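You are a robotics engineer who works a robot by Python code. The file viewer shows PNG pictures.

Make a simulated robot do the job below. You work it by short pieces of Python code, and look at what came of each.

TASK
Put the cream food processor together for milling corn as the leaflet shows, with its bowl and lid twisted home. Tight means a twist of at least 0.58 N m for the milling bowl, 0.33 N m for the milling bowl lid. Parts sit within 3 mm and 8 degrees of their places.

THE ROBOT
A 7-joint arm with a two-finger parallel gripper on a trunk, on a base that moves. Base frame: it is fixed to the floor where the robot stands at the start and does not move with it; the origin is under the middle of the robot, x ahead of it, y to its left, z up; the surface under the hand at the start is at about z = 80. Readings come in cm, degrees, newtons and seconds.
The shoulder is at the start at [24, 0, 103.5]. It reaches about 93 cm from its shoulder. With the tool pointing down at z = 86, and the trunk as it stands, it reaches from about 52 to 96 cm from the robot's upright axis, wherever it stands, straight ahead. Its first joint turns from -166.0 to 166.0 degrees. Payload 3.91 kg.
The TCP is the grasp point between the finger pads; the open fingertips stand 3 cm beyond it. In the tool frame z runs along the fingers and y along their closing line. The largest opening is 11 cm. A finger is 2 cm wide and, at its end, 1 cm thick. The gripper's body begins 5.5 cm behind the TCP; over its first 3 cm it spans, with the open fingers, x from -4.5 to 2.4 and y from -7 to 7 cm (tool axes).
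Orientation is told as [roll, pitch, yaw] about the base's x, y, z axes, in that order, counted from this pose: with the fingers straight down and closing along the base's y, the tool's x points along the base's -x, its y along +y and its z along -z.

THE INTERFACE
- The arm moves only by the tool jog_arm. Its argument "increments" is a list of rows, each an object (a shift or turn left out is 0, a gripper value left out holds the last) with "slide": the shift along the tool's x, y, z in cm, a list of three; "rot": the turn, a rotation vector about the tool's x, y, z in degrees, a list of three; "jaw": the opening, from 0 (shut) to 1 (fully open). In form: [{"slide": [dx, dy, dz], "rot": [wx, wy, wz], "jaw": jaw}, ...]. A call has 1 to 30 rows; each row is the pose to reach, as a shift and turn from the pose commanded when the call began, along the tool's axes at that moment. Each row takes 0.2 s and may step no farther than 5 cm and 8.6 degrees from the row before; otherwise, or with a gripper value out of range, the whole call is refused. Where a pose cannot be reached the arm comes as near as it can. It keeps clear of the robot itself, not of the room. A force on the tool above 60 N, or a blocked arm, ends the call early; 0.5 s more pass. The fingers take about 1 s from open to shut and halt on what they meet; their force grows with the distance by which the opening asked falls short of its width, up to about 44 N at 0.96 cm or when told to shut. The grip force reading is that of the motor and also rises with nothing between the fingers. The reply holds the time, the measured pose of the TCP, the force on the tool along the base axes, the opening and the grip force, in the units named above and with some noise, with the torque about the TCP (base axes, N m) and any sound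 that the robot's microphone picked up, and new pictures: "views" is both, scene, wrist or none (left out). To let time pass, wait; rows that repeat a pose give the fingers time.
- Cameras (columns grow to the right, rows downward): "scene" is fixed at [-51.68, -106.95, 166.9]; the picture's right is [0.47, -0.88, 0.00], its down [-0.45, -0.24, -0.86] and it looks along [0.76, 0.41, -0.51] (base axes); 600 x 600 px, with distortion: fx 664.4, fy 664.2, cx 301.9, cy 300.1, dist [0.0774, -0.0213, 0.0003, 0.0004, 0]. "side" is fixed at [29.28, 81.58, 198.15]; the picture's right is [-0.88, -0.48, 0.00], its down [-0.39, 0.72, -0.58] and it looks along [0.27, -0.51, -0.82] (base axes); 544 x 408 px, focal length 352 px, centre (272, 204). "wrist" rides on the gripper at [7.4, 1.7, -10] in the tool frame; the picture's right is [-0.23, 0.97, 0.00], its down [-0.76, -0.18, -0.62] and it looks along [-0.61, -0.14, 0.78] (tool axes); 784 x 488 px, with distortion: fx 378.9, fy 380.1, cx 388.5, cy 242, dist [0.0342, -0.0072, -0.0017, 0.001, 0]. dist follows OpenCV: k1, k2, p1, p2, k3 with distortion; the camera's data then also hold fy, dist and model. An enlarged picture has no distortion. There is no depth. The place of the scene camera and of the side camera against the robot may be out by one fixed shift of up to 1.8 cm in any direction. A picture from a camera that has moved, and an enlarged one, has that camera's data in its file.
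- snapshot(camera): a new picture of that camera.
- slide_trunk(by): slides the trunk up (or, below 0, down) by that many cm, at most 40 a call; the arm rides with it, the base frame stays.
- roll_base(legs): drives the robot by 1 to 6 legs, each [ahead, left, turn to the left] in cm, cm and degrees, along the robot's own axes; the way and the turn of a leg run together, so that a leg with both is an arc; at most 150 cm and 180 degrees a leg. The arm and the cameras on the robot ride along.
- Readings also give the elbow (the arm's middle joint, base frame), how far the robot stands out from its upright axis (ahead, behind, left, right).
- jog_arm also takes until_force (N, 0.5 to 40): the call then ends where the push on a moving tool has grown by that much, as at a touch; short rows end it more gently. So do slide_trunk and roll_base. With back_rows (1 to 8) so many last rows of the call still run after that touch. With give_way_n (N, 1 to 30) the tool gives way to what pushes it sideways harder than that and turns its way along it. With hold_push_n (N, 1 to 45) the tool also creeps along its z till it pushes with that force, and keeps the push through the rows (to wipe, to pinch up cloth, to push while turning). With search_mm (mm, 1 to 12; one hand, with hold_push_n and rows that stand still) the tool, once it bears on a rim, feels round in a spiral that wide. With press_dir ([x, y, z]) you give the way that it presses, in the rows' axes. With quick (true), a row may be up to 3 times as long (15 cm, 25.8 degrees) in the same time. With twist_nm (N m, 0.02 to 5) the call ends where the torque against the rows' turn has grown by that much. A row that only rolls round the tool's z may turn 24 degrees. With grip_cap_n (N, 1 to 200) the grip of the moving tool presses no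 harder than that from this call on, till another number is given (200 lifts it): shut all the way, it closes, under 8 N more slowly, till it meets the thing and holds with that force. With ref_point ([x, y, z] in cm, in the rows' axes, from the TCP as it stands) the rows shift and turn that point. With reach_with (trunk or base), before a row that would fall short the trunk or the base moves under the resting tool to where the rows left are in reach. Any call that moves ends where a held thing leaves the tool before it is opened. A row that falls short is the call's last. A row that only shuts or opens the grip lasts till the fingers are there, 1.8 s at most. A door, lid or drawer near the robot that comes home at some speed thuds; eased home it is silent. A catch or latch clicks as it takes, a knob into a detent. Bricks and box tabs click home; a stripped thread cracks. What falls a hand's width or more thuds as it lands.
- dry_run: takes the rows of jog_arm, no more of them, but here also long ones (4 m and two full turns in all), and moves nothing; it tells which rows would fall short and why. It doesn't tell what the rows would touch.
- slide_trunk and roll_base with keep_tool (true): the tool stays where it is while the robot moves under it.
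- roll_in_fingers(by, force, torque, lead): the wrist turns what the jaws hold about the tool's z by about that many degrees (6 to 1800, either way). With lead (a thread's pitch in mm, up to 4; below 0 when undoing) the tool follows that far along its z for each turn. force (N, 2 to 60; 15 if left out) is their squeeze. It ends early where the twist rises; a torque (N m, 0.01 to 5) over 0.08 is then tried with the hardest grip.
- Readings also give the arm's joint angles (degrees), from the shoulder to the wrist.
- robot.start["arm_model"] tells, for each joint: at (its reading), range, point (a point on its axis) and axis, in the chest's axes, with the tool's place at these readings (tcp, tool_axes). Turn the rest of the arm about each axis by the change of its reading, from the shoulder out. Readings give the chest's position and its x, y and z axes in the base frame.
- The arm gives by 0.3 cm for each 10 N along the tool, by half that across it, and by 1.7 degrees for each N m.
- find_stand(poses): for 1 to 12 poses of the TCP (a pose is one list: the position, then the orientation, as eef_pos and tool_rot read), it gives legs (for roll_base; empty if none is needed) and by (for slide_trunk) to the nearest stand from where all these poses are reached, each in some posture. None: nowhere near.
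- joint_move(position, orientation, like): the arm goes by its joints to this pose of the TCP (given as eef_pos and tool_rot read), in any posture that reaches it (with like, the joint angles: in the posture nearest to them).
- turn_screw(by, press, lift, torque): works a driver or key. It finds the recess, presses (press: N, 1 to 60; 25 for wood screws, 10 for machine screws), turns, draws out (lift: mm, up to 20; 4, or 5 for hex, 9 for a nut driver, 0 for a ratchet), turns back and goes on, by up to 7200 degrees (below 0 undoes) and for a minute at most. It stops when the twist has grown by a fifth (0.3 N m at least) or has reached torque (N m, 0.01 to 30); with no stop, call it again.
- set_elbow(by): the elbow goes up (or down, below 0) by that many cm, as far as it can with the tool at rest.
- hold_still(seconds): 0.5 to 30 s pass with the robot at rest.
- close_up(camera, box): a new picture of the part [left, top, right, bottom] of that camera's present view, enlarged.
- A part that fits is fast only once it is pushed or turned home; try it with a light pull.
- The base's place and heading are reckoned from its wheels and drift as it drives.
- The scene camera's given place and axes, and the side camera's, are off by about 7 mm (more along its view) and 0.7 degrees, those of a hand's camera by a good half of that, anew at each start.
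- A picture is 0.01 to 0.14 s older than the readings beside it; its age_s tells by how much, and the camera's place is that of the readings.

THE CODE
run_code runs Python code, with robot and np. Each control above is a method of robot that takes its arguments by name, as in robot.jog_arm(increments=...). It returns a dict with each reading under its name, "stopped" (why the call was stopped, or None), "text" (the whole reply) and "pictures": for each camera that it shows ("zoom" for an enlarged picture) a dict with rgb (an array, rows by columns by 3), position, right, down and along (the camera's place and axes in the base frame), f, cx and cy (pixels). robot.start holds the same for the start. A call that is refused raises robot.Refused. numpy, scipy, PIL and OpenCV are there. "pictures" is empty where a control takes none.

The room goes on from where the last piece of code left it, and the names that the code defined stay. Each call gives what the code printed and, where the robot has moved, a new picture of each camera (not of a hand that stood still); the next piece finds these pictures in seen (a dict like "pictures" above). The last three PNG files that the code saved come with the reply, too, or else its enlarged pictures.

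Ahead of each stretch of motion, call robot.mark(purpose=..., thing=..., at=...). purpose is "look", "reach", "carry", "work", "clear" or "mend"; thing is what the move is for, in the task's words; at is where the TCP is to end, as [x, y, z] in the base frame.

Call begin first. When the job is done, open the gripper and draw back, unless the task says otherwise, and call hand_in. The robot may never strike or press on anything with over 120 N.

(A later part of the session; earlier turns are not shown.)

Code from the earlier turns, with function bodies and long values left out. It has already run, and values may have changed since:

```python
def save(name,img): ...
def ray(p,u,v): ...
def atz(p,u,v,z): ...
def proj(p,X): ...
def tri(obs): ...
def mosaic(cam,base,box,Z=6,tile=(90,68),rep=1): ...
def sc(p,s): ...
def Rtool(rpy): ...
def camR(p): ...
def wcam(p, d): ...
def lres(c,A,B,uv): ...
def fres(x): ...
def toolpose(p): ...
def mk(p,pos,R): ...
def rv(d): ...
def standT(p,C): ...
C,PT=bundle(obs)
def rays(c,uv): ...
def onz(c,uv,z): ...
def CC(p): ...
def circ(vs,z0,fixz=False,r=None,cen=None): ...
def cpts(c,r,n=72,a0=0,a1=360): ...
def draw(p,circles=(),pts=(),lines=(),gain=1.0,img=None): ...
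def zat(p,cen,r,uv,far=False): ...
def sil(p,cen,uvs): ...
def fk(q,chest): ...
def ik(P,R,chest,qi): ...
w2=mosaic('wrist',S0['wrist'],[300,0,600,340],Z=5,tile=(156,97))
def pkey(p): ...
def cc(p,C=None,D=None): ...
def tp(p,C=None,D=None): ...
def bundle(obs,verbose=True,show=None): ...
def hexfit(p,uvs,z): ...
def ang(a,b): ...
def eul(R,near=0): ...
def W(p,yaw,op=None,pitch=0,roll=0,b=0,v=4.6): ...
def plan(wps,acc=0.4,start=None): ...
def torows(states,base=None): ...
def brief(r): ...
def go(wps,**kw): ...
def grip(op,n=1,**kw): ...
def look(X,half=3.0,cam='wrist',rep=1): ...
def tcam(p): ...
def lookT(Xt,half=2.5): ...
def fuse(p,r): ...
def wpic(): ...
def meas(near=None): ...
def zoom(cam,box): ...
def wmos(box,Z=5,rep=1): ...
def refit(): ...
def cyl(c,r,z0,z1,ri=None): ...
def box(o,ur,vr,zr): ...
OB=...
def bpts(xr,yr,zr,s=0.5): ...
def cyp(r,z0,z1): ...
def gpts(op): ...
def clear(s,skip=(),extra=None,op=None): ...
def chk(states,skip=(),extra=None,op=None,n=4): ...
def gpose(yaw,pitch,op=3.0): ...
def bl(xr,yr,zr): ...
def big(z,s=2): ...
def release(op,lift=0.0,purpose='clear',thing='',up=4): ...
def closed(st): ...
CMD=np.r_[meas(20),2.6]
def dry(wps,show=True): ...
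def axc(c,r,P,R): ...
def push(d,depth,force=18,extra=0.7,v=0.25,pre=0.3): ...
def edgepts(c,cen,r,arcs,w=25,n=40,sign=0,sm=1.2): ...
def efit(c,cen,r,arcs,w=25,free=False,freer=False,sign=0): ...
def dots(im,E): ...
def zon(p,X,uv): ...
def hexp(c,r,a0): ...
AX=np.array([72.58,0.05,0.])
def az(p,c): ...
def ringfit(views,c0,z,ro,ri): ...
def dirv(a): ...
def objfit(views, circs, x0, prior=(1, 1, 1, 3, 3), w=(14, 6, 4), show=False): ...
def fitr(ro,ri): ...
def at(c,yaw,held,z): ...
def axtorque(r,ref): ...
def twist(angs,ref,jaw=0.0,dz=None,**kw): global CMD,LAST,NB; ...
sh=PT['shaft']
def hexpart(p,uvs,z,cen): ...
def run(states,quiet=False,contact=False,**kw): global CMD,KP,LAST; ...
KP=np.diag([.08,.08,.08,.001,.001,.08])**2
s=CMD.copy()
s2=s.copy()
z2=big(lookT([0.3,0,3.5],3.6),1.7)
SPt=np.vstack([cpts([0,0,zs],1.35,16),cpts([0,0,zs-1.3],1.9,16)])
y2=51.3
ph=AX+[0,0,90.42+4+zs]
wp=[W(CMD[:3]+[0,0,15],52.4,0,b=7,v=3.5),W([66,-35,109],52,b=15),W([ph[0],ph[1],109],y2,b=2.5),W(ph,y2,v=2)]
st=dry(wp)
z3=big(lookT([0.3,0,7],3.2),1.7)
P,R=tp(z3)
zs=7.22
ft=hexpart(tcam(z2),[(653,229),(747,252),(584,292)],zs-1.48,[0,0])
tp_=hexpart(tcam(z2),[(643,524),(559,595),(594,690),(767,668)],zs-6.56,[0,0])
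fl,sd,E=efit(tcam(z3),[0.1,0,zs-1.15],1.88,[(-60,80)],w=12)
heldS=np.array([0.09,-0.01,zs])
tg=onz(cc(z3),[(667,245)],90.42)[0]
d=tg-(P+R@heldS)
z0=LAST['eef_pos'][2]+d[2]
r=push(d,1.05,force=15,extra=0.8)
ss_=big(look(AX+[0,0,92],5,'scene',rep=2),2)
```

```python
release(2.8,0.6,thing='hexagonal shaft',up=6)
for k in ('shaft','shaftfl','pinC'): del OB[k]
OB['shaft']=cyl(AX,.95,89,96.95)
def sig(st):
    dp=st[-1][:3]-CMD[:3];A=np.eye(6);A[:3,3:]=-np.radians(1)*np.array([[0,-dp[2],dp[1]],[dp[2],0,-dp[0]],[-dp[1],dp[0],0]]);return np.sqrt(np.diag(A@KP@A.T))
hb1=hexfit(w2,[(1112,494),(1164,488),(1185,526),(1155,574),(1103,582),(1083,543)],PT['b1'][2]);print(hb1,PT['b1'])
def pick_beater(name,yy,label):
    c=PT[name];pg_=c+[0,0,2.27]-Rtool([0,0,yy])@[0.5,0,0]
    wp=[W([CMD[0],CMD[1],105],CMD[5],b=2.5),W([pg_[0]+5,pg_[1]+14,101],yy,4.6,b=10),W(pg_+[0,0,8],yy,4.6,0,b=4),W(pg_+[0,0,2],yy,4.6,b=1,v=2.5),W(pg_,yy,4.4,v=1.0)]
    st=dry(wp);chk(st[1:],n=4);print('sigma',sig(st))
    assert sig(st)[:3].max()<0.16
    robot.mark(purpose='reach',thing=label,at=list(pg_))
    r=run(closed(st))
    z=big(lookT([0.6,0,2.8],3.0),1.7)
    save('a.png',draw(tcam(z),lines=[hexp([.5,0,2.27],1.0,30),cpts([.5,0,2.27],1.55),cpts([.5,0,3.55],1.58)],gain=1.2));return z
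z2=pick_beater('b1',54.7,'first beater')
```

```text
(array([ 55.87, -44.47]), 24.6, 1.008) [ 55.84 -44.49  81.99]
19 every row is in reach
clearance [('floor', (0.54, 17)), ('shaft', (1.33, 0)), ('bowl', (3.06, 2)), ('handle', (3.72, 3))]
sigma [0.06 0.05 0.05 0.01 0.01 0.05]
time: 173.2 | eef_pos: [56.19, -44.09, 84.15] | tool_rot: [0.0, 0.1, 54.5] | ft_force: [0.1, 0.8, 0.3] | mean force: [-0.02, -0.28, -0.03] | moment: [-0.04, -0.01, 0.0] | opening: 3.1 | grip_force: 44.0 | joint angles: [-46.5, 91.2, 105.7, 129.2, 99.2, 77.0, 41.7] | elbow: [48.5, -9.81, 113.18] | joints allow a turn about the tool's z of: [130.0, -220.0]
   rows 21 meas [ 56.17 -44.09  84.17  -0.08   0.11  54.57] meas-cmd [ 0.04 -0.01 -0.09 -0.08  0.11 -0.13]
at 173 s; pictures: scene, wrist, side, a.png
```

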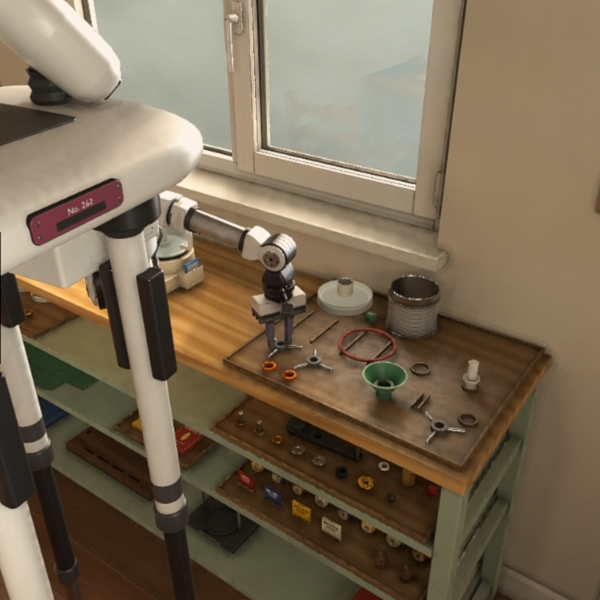

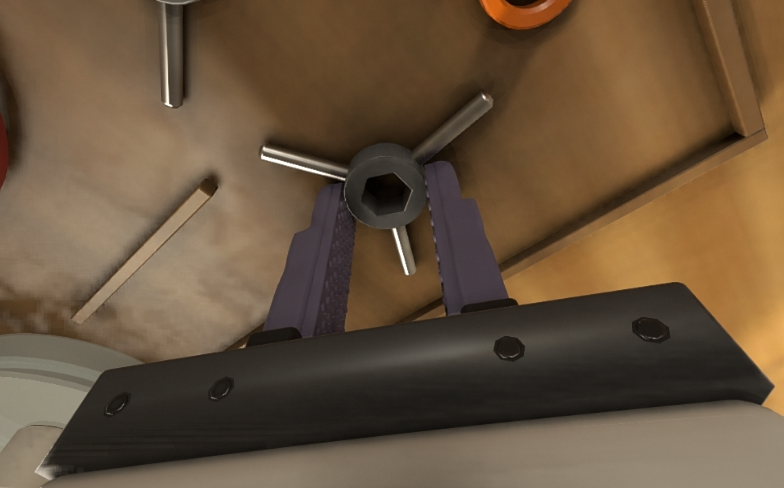

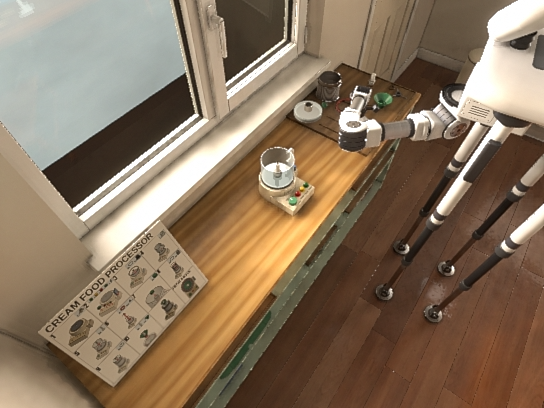

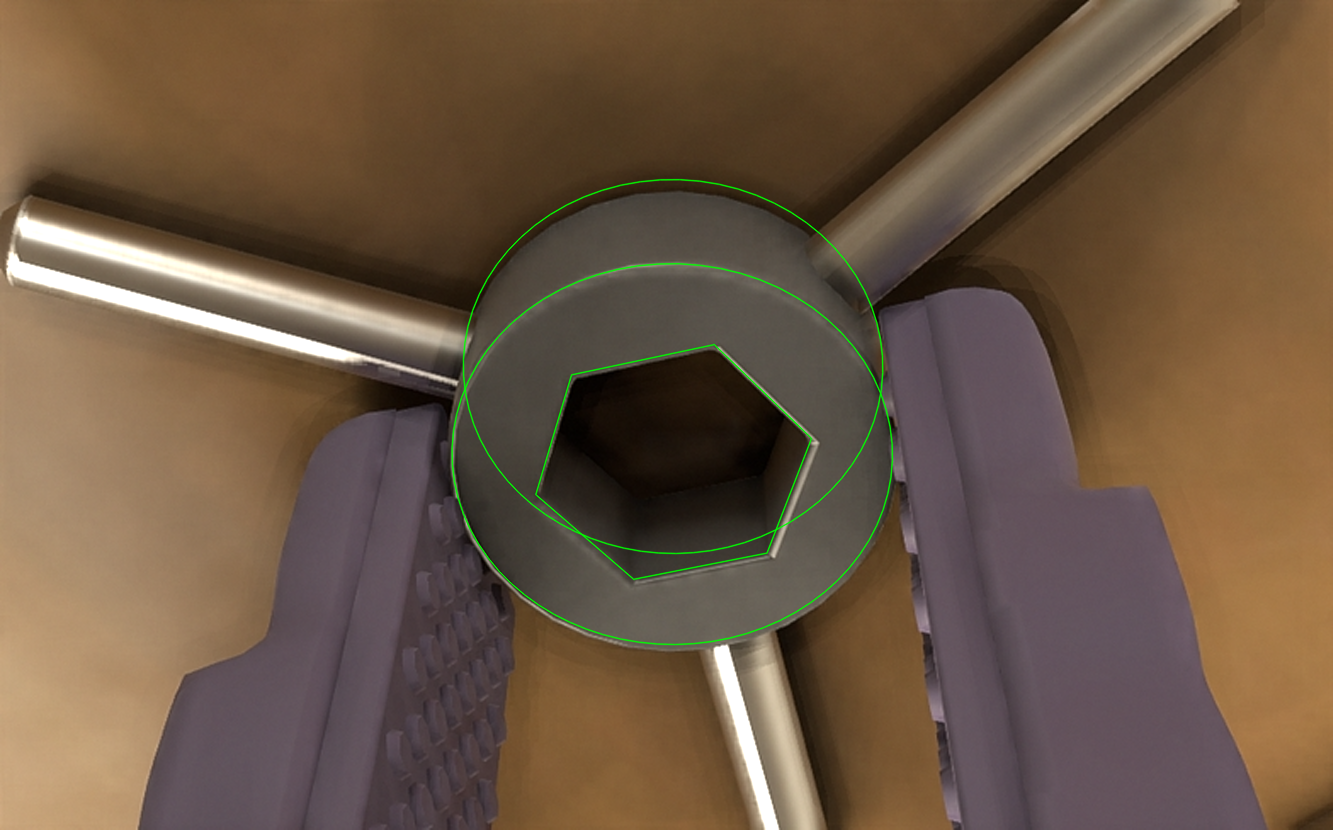

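```python
def carry_hub(held,y2,label,hov=4.8,rr=4.8):
    ph=at(AX,y2,held,96.92+hov);HP=np.vstack([cpts(held,rr,24),cpts(held,1.5,12)])
    mid=np.array([max(CMD[0],56)+3,(CMD[1]+ph[1])/2-6,104])
    wp=[W(CMD[:3]+[0,0,12],CMD[5],0,b=8,v=3.5),W([ph[0]-3,ph[1]-12,ph[2]+1.5],y2,b=7),W(ph,y2,v=3)]
    st=dry(wp);chk(st[2:],n=4,op=3.1,extra=HP)
    robot.mark(purpose='carry',thing=label,at=list(at(AX,y2,held,91)))
    r=run(st)
    z3=big(lookT([held[0],0,held[2]+hov+0.5],3.0),1.7);P,R=tp(z3)
    save('a.png',draw(z3,lines=[hexp(AX+[0,0,95.97],.91,-8.7),cpts(AX+[0,0,96.92],.27),cpts(AX+[0,0,90.9],1.85),axc(held,1.58,P,R)],gain=1.0));return z3
zt_=2.18;hx=hexpart(tcam(z2),[(574,377),(718,347),(818,442),(773,557),(635,583),(539,496)],zt_,[.5,0]);print(hx)
held=np.array([hx[0][0],hx[0][1],zt_+1.28]);dl=(hx[0][2]+60)%60-30;y2=21.3+dl;print(held,y2)
z3=carry_hub(held,y2,'first beater')
```

```text
(array([  0.52,   0.04, -29.77,   1.  ]), 0.007)
[0.52 0.04 3.46] 21.52811937588167
17 every row is in reach
clearance [('bowl', (3.67, 13)), ('shaft', (4.8, 14)), ('handle', (4.97, 13)), ('floor', (8.0, 0))]
time: 177.0 | eef_pos: [72.93, 0.31, 105.15] | tool_rot: [0.1, -0.1, 21.5] | ft_force: [0.9, -0.5, 0.3] | moment: [0.04, -0.02, 0.0] | opening: 3.1 | grip_force: 44.2 | joint angles: [-69.4, 98.9, 82.9, 71.1, 83.8, 99.5, 155.5] | elbow: [37.43, -1.47, 119.28] | joints allow a turn about the tool's z of: [10.0, -330.0]
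   rows 17 meas [ 72.93   0.32 105.14   0.08  -0.09  21.6 ] meas-cmd [-0.15  0.11 -0.04  0.08 -0.09  0.07]
at 177 s; pictures: scene, wrist, side, a.png
```

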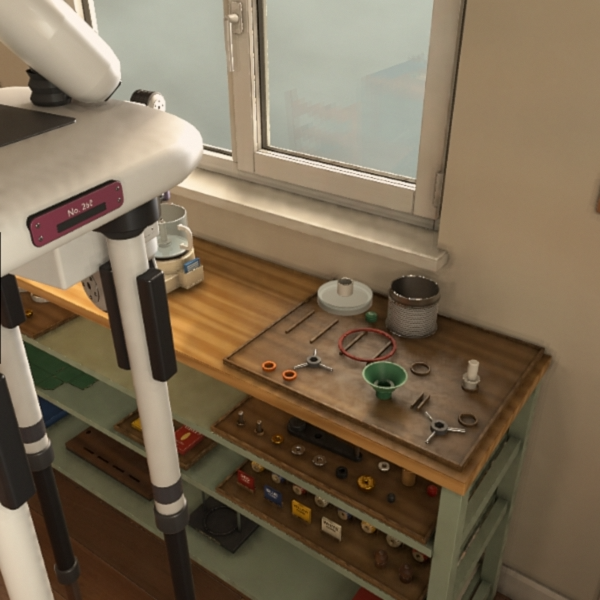

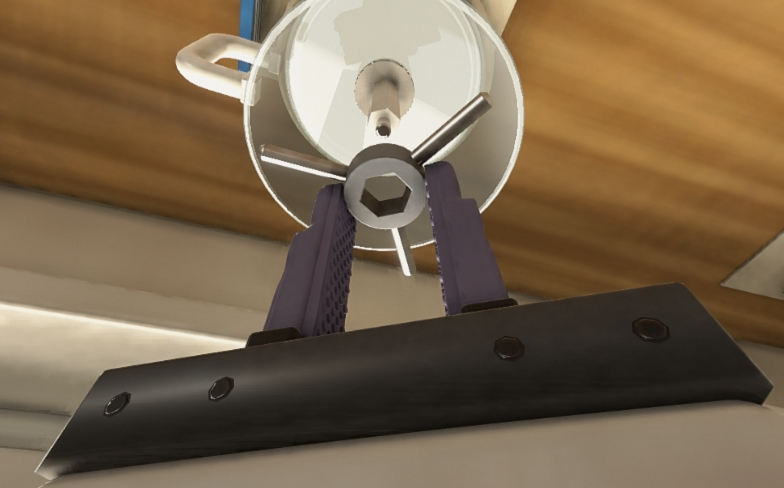

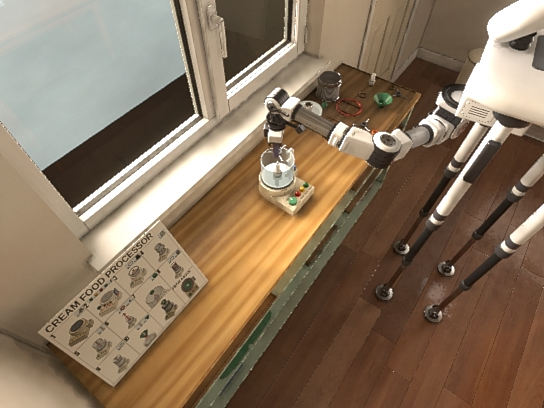

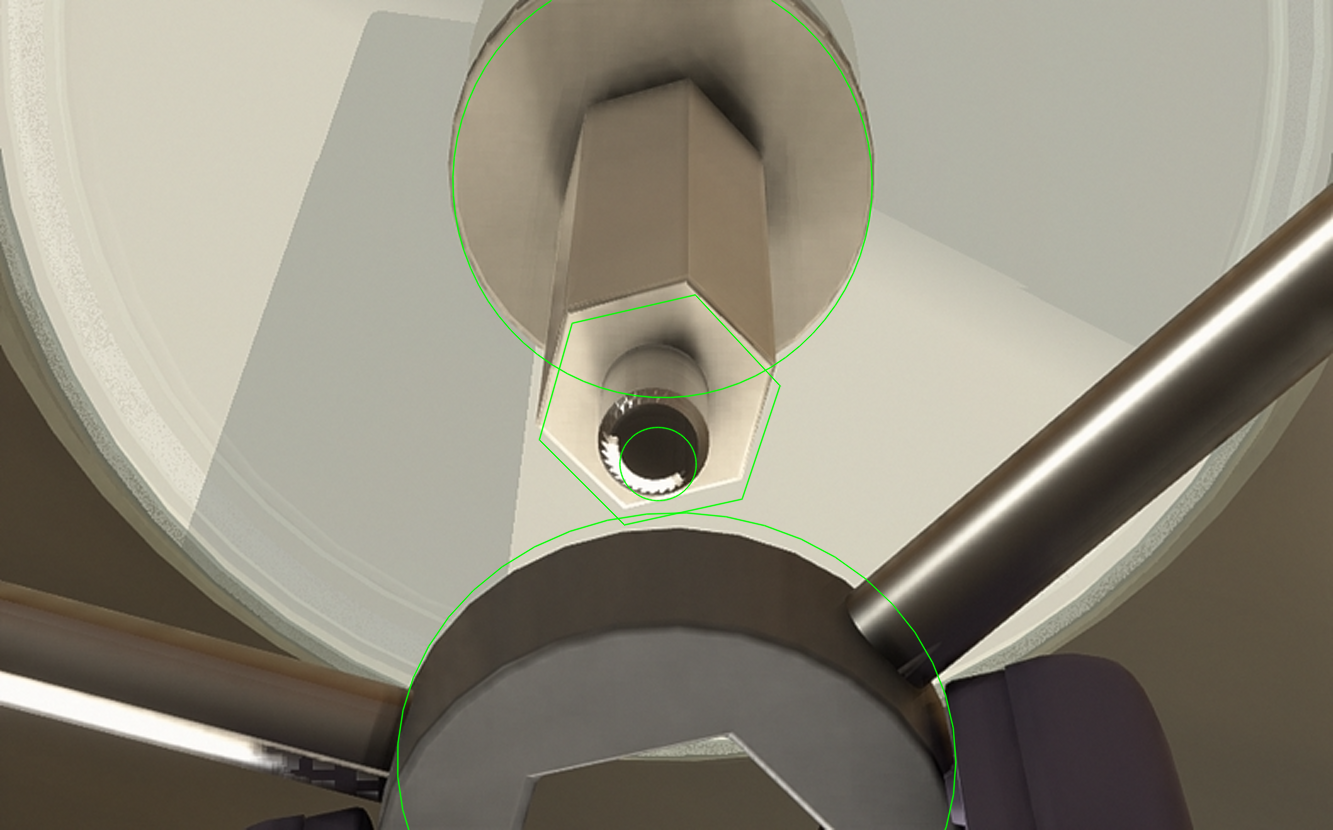

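```python
import inspect
print(CMD, held)
P,R=tp(z3)
verts=[(568,313),(688,282),(773,368),(743,477),(625,507),(539,425)]
hx=hexpart(z3,verts,95.97,AX)
print(hx, P+R@np.array(held))
```

```text
[ 73.02   0.24 105.17  -0.    -0.    21.56   0.  ] [0.52 0.04 3.46]
(array([72.47,  0.02, -6.93,  0.88]), 0.011) [ 72.44   0.17 101.68]
at 177 s; pictures: none, as the robot has not moved
```

```python
def slide_on(d,zbot,held,label,force=6,pre=97.3):
    # zbot: where the held part's underside ends
    P_,R_=tp(wpic()); hb=(P_+R_@np.array(held))[2]
    p=CMD[:3]+[d[0],d[1],0]; y=CMD[5]
    dz=lambda z: p+[0,0,z-hb]
    wps=[W(dz(pre+0.9),y,b=0.6,v=2.0),W(dz(95.5),y,v=0.5),W(dz(zbot+0.5),y,v=0.5),W(dz(zbot-0.35),y,v=0.3)]
    st=dry(wps); chk(st,n=4,op=3.1)
    return st
print(OB.keys())
d=hx[0][:2]-(P+R@np.array(held))[:2]; print(d)
st=slide_on(d,90.9,held,'b1'); print(np.round(st[:,:3],2))
```

```text
dict_keys(['sill', 'wall', 'wall2', 'floor', 'trayback', 'screen', 'scrfl', 'scrfoot', 'lid', 'tube', 'nut', 'hop', 'hop2', 'rring', 'push', 'dome', 'disc', 'deck', 'fbox', 'pinR', 'pinY', 'pinK', 'pinG', 'filt', 'bring', 'bowl', 'handle', 'shaft'])
[ 0.03 -0.15]
19 every row is in reach
clearance [('shaft', (0.46, 11)), ('bowl', (1.34, 18)), ('disc', (2.14, 18)), ('bring', (2.44, 18))]
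[[ 73.03   0.17 103.67]
 [ 73.05   0.1  101.93]
 [ 73.05   0.09 101.35]
 [ 73.05   0.09 100.86]
 [ 73.05   0.09 100.37]
 [ 73.05   0.09  99.88]
 [ 73.05   0.09  99.38]
 [ 73.05   0.09  98.89]
 [ 73.05   0.09  98.4 ]
 [ 73.05   0.09  97.9 ]
 [ 73.05   0.09  97.41]
 [ 73.05   0.09  96.92]
 [ 73.05   0.09  96.43]
 [ 73.05   0.09  95.93]
 [ 73.05   0.09  95.44]
 [ 73.05   0.09  94.95]
 [ 73.05   0.09  94.63]
 [ 73.05   0.09  94.34]
 [ 73.05   0.09  94.04]]
at 177 s; pictures: scene, wrist, side
```

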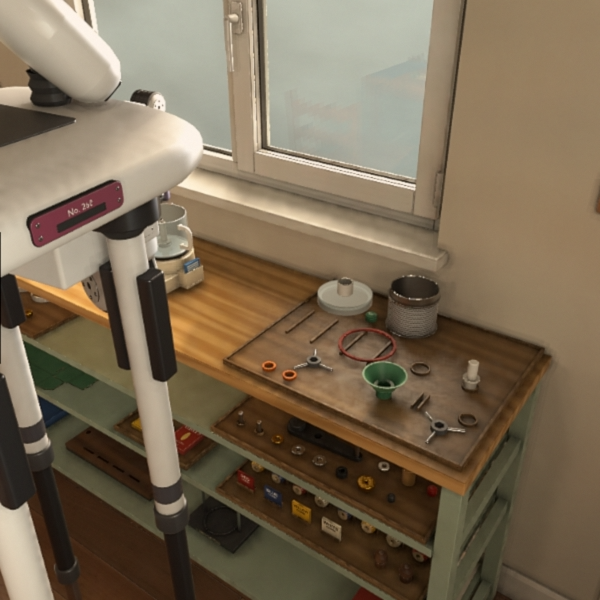

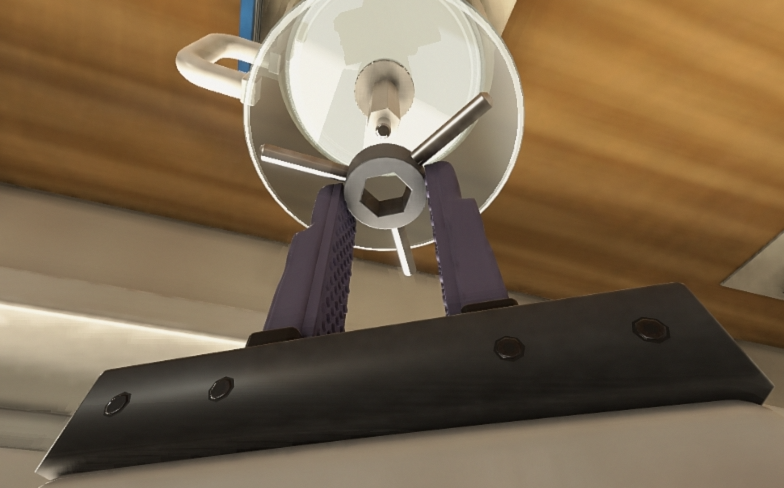

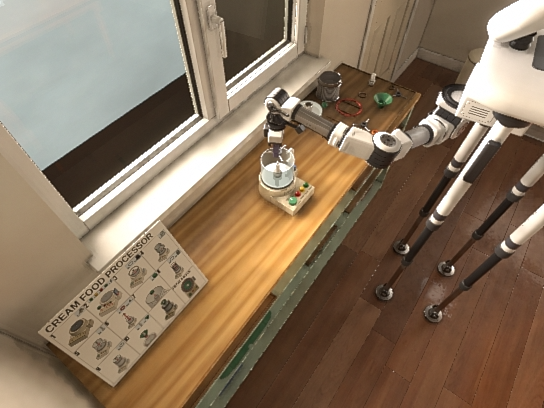

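```python
robot.mark(purpose='carry',thing='first beater',at=list(st[-1][:3]))
r=run(st,until_force=7,contact=True)
P,R=tp(wpic());print('hub bottom',P+R@np.array(held))
```

```text
time: 182.0 | eef_pos: [73.1, -0.02, 94.17] | tool_rot: [0.1, -0.2, 21.5] | ft_force: [0.3, 0.4, 2.1] | moment: [0.0, -0.01, 0.0] | opening: 3.1 | grip_force: 43.4 | joint angles: [-70.7, 90.8, 89.1, 75.0, 89.5, 91.0, 153.9] | elbow: [36.9, -0.81, 113.97] | joints allow a turn about the tool's z of: [10.0, -320.0]
   rows 19 meas [73.05  0.01 94.14  0.07 -0.13 21.57] meas-cmd [ 0.01 -0.08  0.1   0.07 -0.13  0.01]
hub bottom [72.56 -0.14 90.68]
at 182 s; pictures: scene, wrist, side
```

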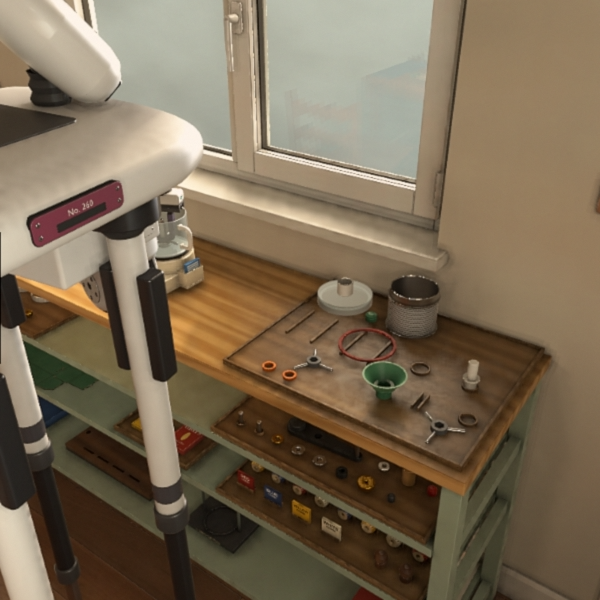

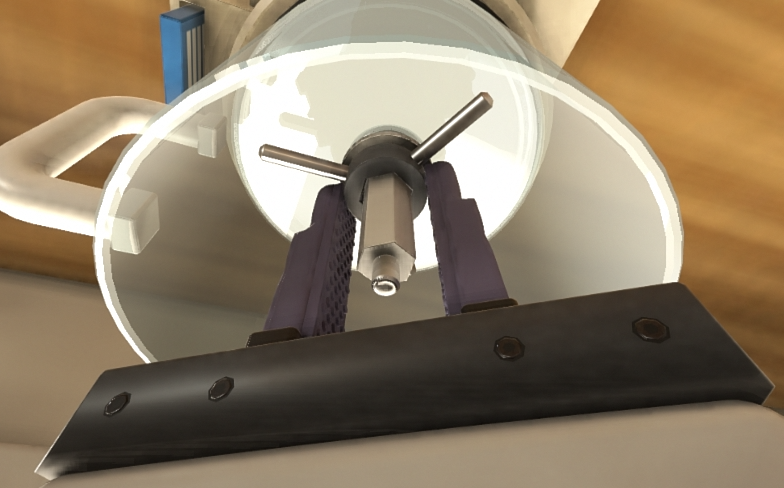

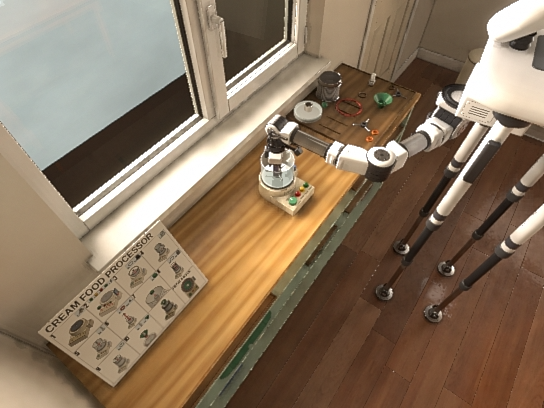

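```python
z=big(lookT([0.5,0,1.5],4.0),1.7);P,R=tp(z)
save('a.png',draw(tcam(z),lines=[cpts([.52,0.04,3.46],1.58),cpts([.52,0.04,3.46],1.85),cpts([.52,0.04,2.18],1.58),hexp([.52,.04,3.46-5.07],.9,30)],gain=1.3))
print(LAST['text'])
```

```text
time: 182.0
eef_pos: [73.1, -0.02, 94.17]
tool_rot: [0.1, -0.2, 21.5]
ft_force: [0.3, 0.4, 2.1]
moment: [0.0, -0.01, 0.0]
opening: 3.1
grip_force: 43.4
joint angles: [-70.7, 90.8, 89.1, 75.0, 89.5, 91.0, 153.9]
elbow: [36.9, -0.81, 113.97]
joints allow a turn about the tool's z of: [10.0, -320.0]
trunk travel left (down, up): [-65.0, 3.3]
robot x, y, heading: [-2.4, -33.25, -0.2]
stands out: [80.2, 34.0, 40.2, 34.0]
chest position: [11.5, -33.42, 113.32]
chest axes: [[1.0, -0.0021, 0.0002], [0.0021, 1.0, 0.0001], [-0.0002, -0.0001, 1.0]]
at 182 s; pictures: a.png
```

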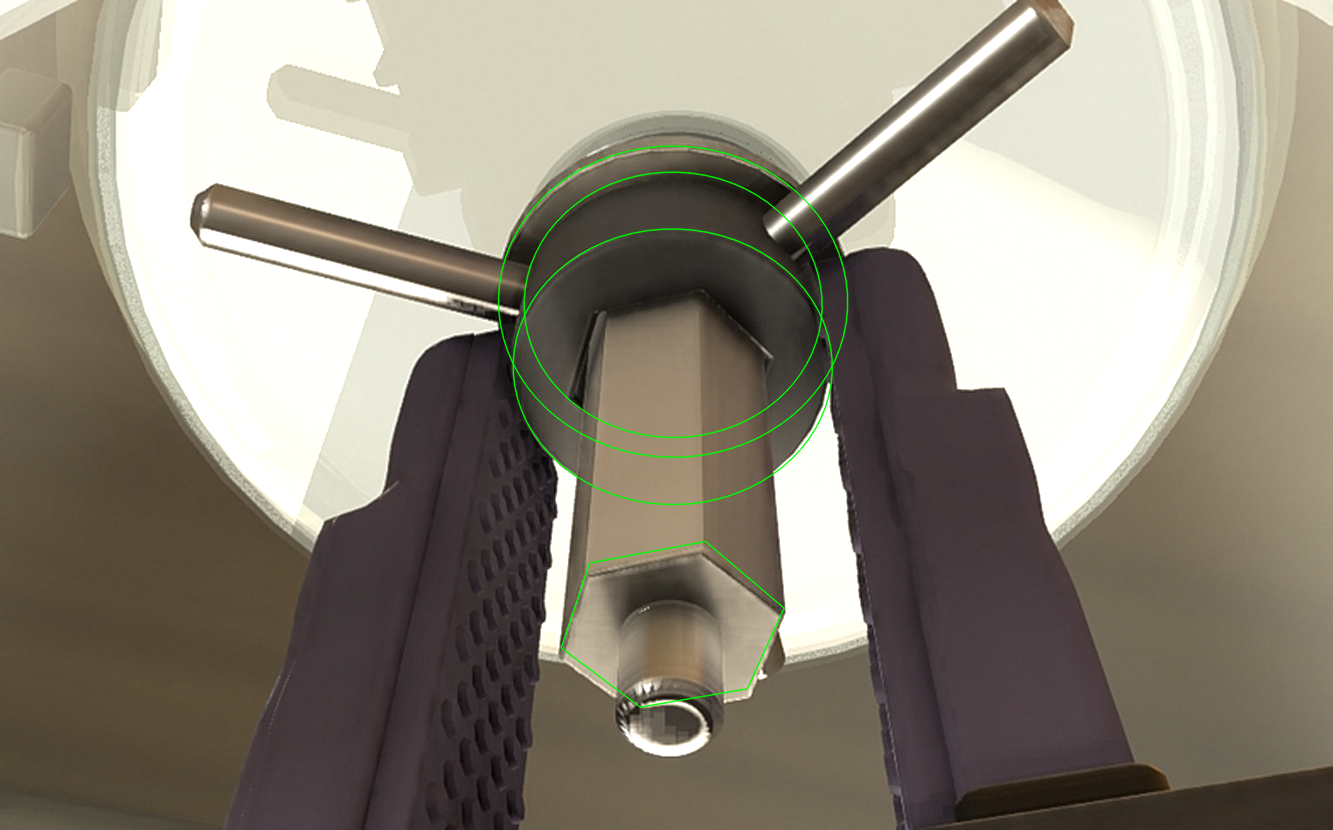

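```python
print(PT['sp1'],PT['sp2'],PT['b2'],PT['b3'])
zs=look((PT['sp1']+PT['sp2']+PT['b2'])/3,7,'scene',rep=2)
save('a.png',draw(big(zs,1.7),circles=[[*PT['sp1'],1.48],[*PT['sp2'],1.48],[*PT['b2'],1.58]],gain=1.4))
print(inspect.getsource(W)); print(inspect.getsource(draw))
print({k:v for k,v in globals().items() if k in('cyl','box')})
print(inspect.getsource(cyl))
```

```text
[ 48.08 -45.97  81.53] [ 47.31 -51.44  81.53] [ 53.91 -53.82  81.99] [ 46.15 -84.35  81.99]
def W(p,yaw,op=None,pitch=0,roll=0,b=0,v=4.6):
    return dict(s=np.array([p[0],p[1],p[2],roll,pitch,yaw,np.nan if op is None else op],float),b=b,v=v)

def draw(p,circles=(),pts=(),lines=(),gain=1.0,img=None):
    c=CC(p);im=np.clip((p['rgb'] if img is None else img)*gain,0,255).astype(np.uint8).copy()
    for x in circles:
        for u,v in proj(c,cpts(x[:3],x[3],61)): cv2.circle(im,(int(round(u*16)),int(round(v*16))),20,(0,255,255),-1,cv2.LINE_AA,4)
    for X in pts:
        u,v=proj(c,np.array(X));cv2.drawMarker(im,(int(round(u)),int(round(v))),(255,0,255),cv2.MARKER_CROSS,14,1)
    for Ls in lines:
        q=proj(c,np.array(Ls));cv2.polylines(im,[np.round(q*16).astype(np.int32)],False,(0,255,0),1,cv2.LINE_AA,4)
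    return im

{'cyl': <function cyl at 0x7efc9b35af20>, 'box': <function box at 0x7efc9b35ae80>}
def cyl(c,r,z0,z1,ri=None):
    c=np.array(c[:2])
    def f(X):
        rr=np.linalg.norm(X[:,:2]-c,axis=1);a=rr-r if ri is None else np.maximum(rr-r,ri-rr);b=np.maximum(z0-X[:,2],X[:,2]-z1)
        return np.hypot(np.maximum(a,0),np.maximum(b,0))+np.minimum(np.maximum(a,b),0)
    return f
at 182 s; pictures: a.png
```

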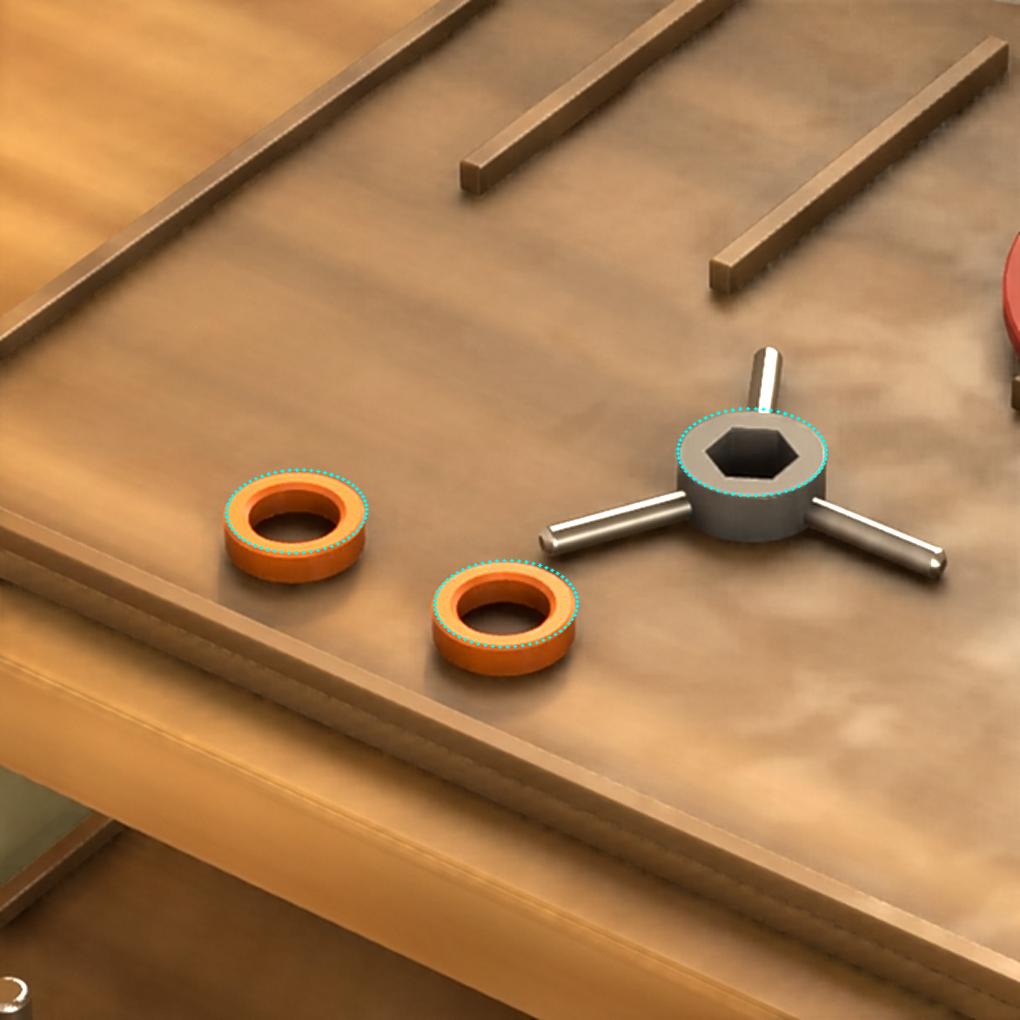

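```python
zb=big(zs,1.7)
E=onz(cc(zb),[(0,513),(1019,968)],81.5);print(E)
n_=np.array([E[1,1]-E[0,1],E[0,0]-E[1,0]]);n_/=np.linalg.norm(n_);n_*=np.sign(n_[0])
E0=E[0,:2].copy();N0=n_.copy()
OB['trayfront']=lambda X: np.hypot(np.maximum((X[:,:2]-E0)@N0,0),np.maximum(X[:,2]-81.6,0))
OB['sp2']=cyl(PT['sp2'],1.5,80.7,81.55)
def arms(c,y,z):
    pts=np.vstack([np.array([c[0],c[1],z])+t*np.r_[dirv(y+k*120)[:2],0] for k in range(3) for t in np.linspace(0,4.7,12)])
    return lambda X: np.linalg.norm(X[:,None]-pts[None],axis=2).min(1)-0.35
OB['b2']=arms(PT['b2'],21.4,81.35);OB['b2h']=cyl(PT['b2'],1.6,80.7,82)
def path_pick(c,yy,ztcp,op=4.6,xo=0.5,opl=4.2):
    pg_=np.array([c[0],c[1],ztcp])-Rtool([0,0,yy])@[xo,0,0]
    wp=[W([CMD[0],CMD[1],105],CMD[5],b=2.5),W([pg_[0]+5,pg_[1]+14,101],yy,op,b=10),W(pg_+[0,0,8],yy,op,0,b=4),W(pg_+[0,0,2],yy,op,b=1,v=2.5),W(pg_,yy,op-0.2,v=1.0)]
    return pg_,wp
c0=CMD.copy();CMD[6]=4.2
pg_,wp=path_pick(PT['sp1'],21.5,83.92)
st=dry(wp);chk(st[1:],n=6);print(sig(st),pg_);CMD=c0
```

```text
[[ 45.13 -40.44  81.5 ]
 [ 41.74 -65.77  81.5 ]]
20 every row is in reach
clearance [('floor', (0.2, 18)), ('shaft', (1.0, 0)), ('sp2', (1.25, 18)), ('trayfront', (1.65, 17)), ('b2', (1.82, 18)), ('bowl', (2.24, 0))]
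[0.04 0.04 0.04 0.01 0.01 0.04] [ 48.55 -45.78  83.92]
at 182 s; pictures: scene, wrist, side
```

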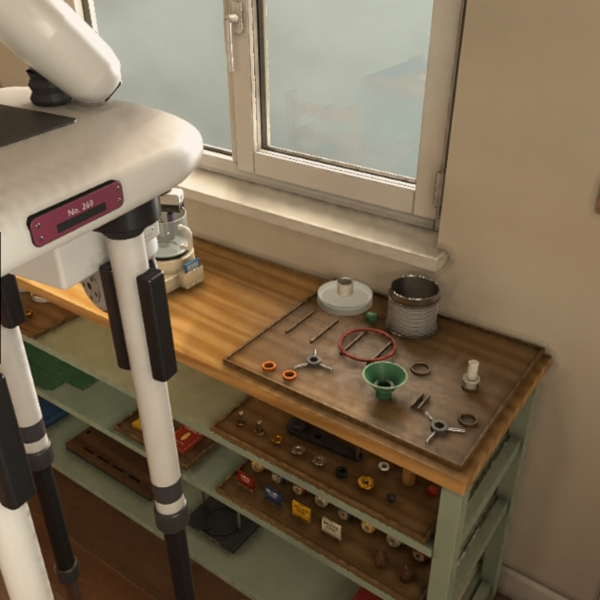

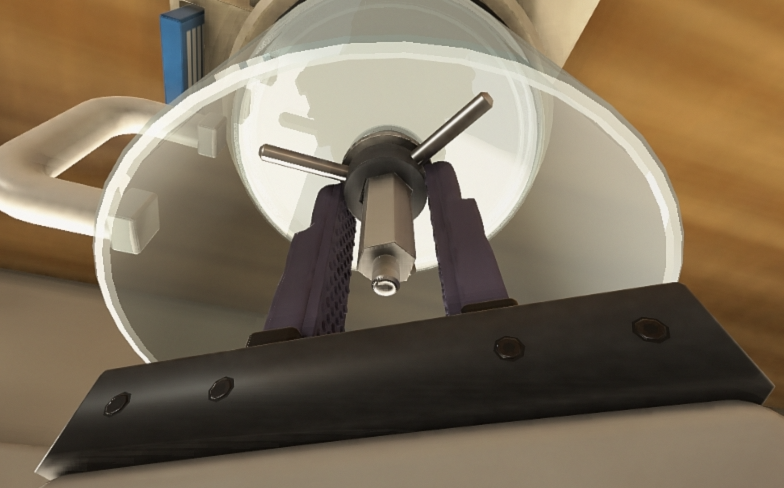

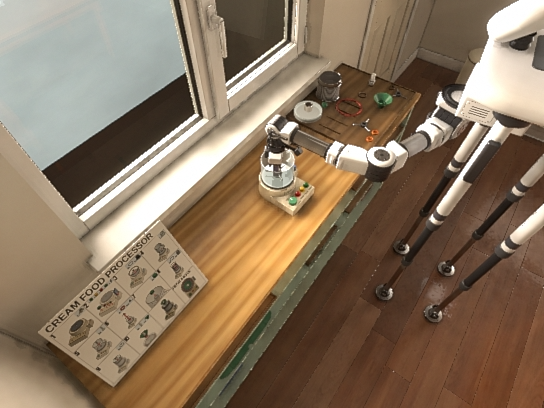

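```python
release(4.2,0.08,thing='first beater',up=10)
pg_,wp=path_pick(PT['sp1'],21.5,83.9,xo=0.0)
st=dry(wp);chk(st[1:],n=6)
robot.mark(purpose='reach',thing='first spacer',at=list(pg_))
r=run(closed(st))
z=big(lookT([0,0,2.8],2.5),1.7)
save('a.png',draw(tcam(z),lines=[cpts([0,0,2.38],1.42),cpts([0,0,3.1],1.47),cpts([0,0,2.38],1.05)],gain=1.1))
```

```text
20 every row is in reach
clearance [('floor', (0.18, 18)), ('sp2', (0.86, 17)), ('shaft', (1.0, 0)), ('trayfront', (1.22, 17)), ('b2', (1.82, 17)), ('bowl', (2.27, 0))]
time: 187.8 | eef_pos: [48.12, -45.99, 83.82] | tool_rot: [0.1, -0.2, 21.6] | ft_force: [-0.1, -0.3, -1.0] | mean force: [0.26, 0.29, 0.64] | moment: [0.01, -0.02, 0.0] | opening: 2.85 | grip_force: 43.9 | joint angles: [-43.9, 90.5, 109.1, 140.7, 104.9, 77.8, 59.8] | elbow: [49.61, -10.91, 113.2] | joints allow a turn about the tool's z of: [110.0, -240.0]
   rows 22 meas [ 48.13 -46.    83.82   0.08  -0.14  21.69] meas-cmd [ 0.05 -0.03 -0.08  0.08 -0.14  0.19]
at 188 s; pictures: scene, wrist, side, a.png
```

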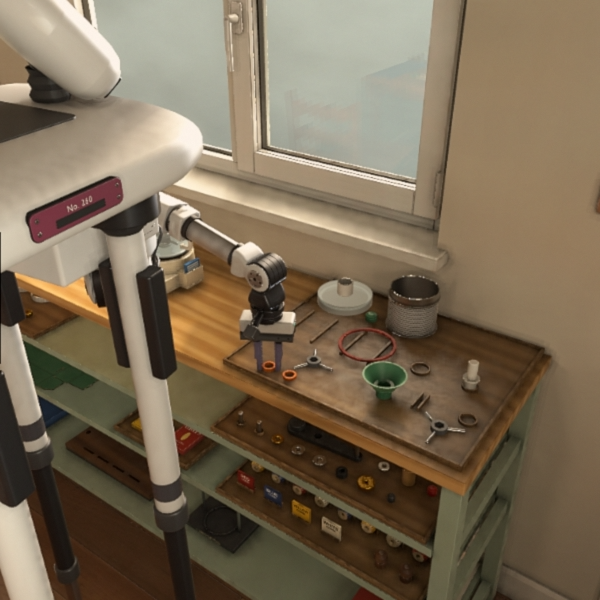

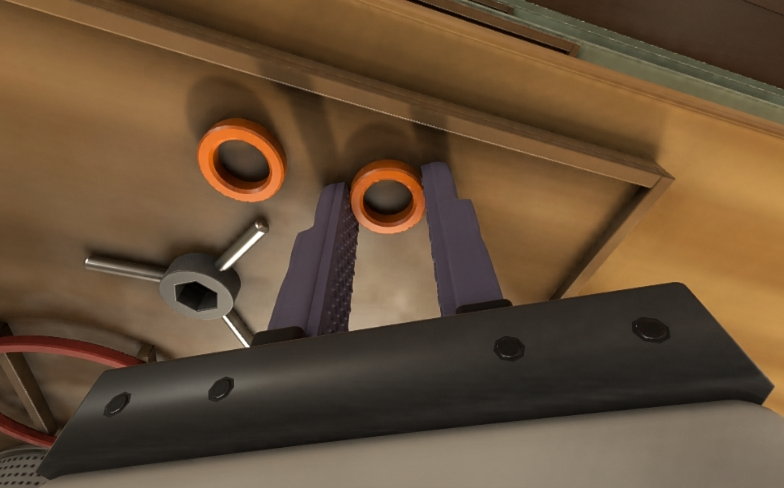

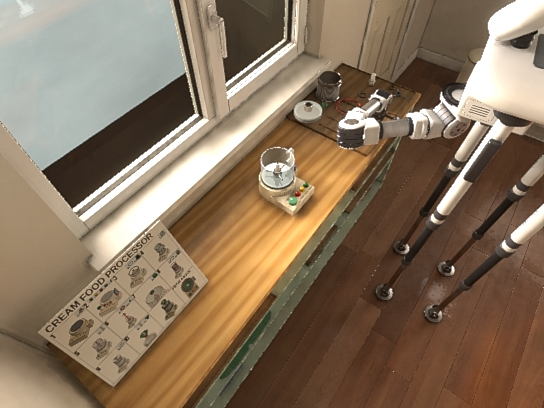

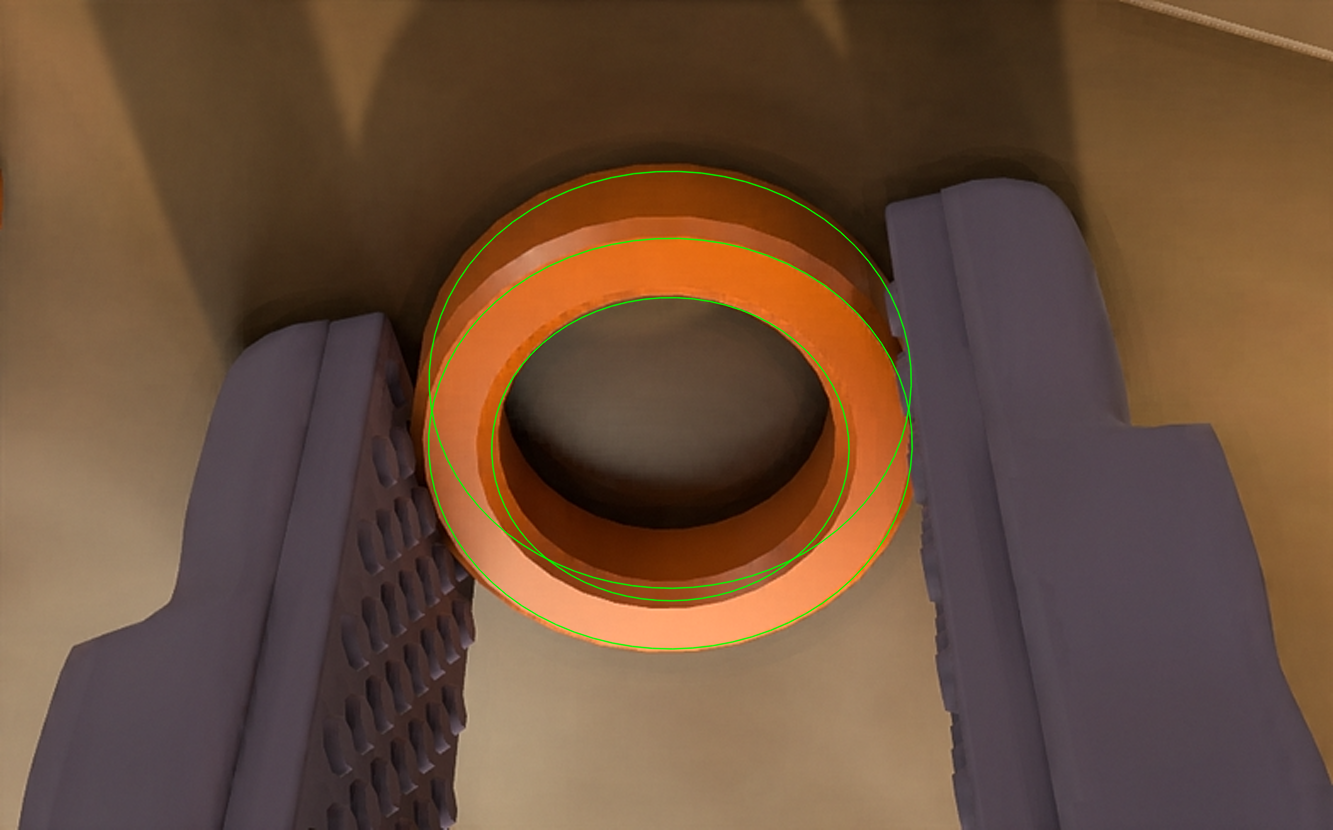

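```python
held=np.array([0.0,-0.01,3.15])
z3=carry_hub(held,21.5,'first spacer',hov=4.3,rr=1.6)
```

```text
18 every row is in reach
clearance [('bowl', (3.56, 13)), ('shaft', (4.31, 15)), ('handle', (4.86, 13)), ('trayfront', (7.45, 0))]
time: 191.8 | eef_pos: [72.5, 0.15, 104.35] | tool_rot: [-0.3, -0.1, 21.6] | ft_force: [0.0, -0.4, 0.0] | moment: [0.0, 0.02, 0.0] | opening: 2.85 | grip_force: 44.4 | joint angles: [-70.5, 98.1, 83.6, 73.1, 84.0, 98.3, 154.8] | elbow: [36.82, -1.08, 119.37] | joints allow a turn about the tool's z of: [10.0, -330.0]
   rows 18 meas [ 72.51   0.16 104.35  -0.2   -0.05  21.62] meas-cmd [-0.07  0.1  -0.02 -0.2  -0.05  0.12]
at 192 s; pictures: scene, wrist, side, a.png
```

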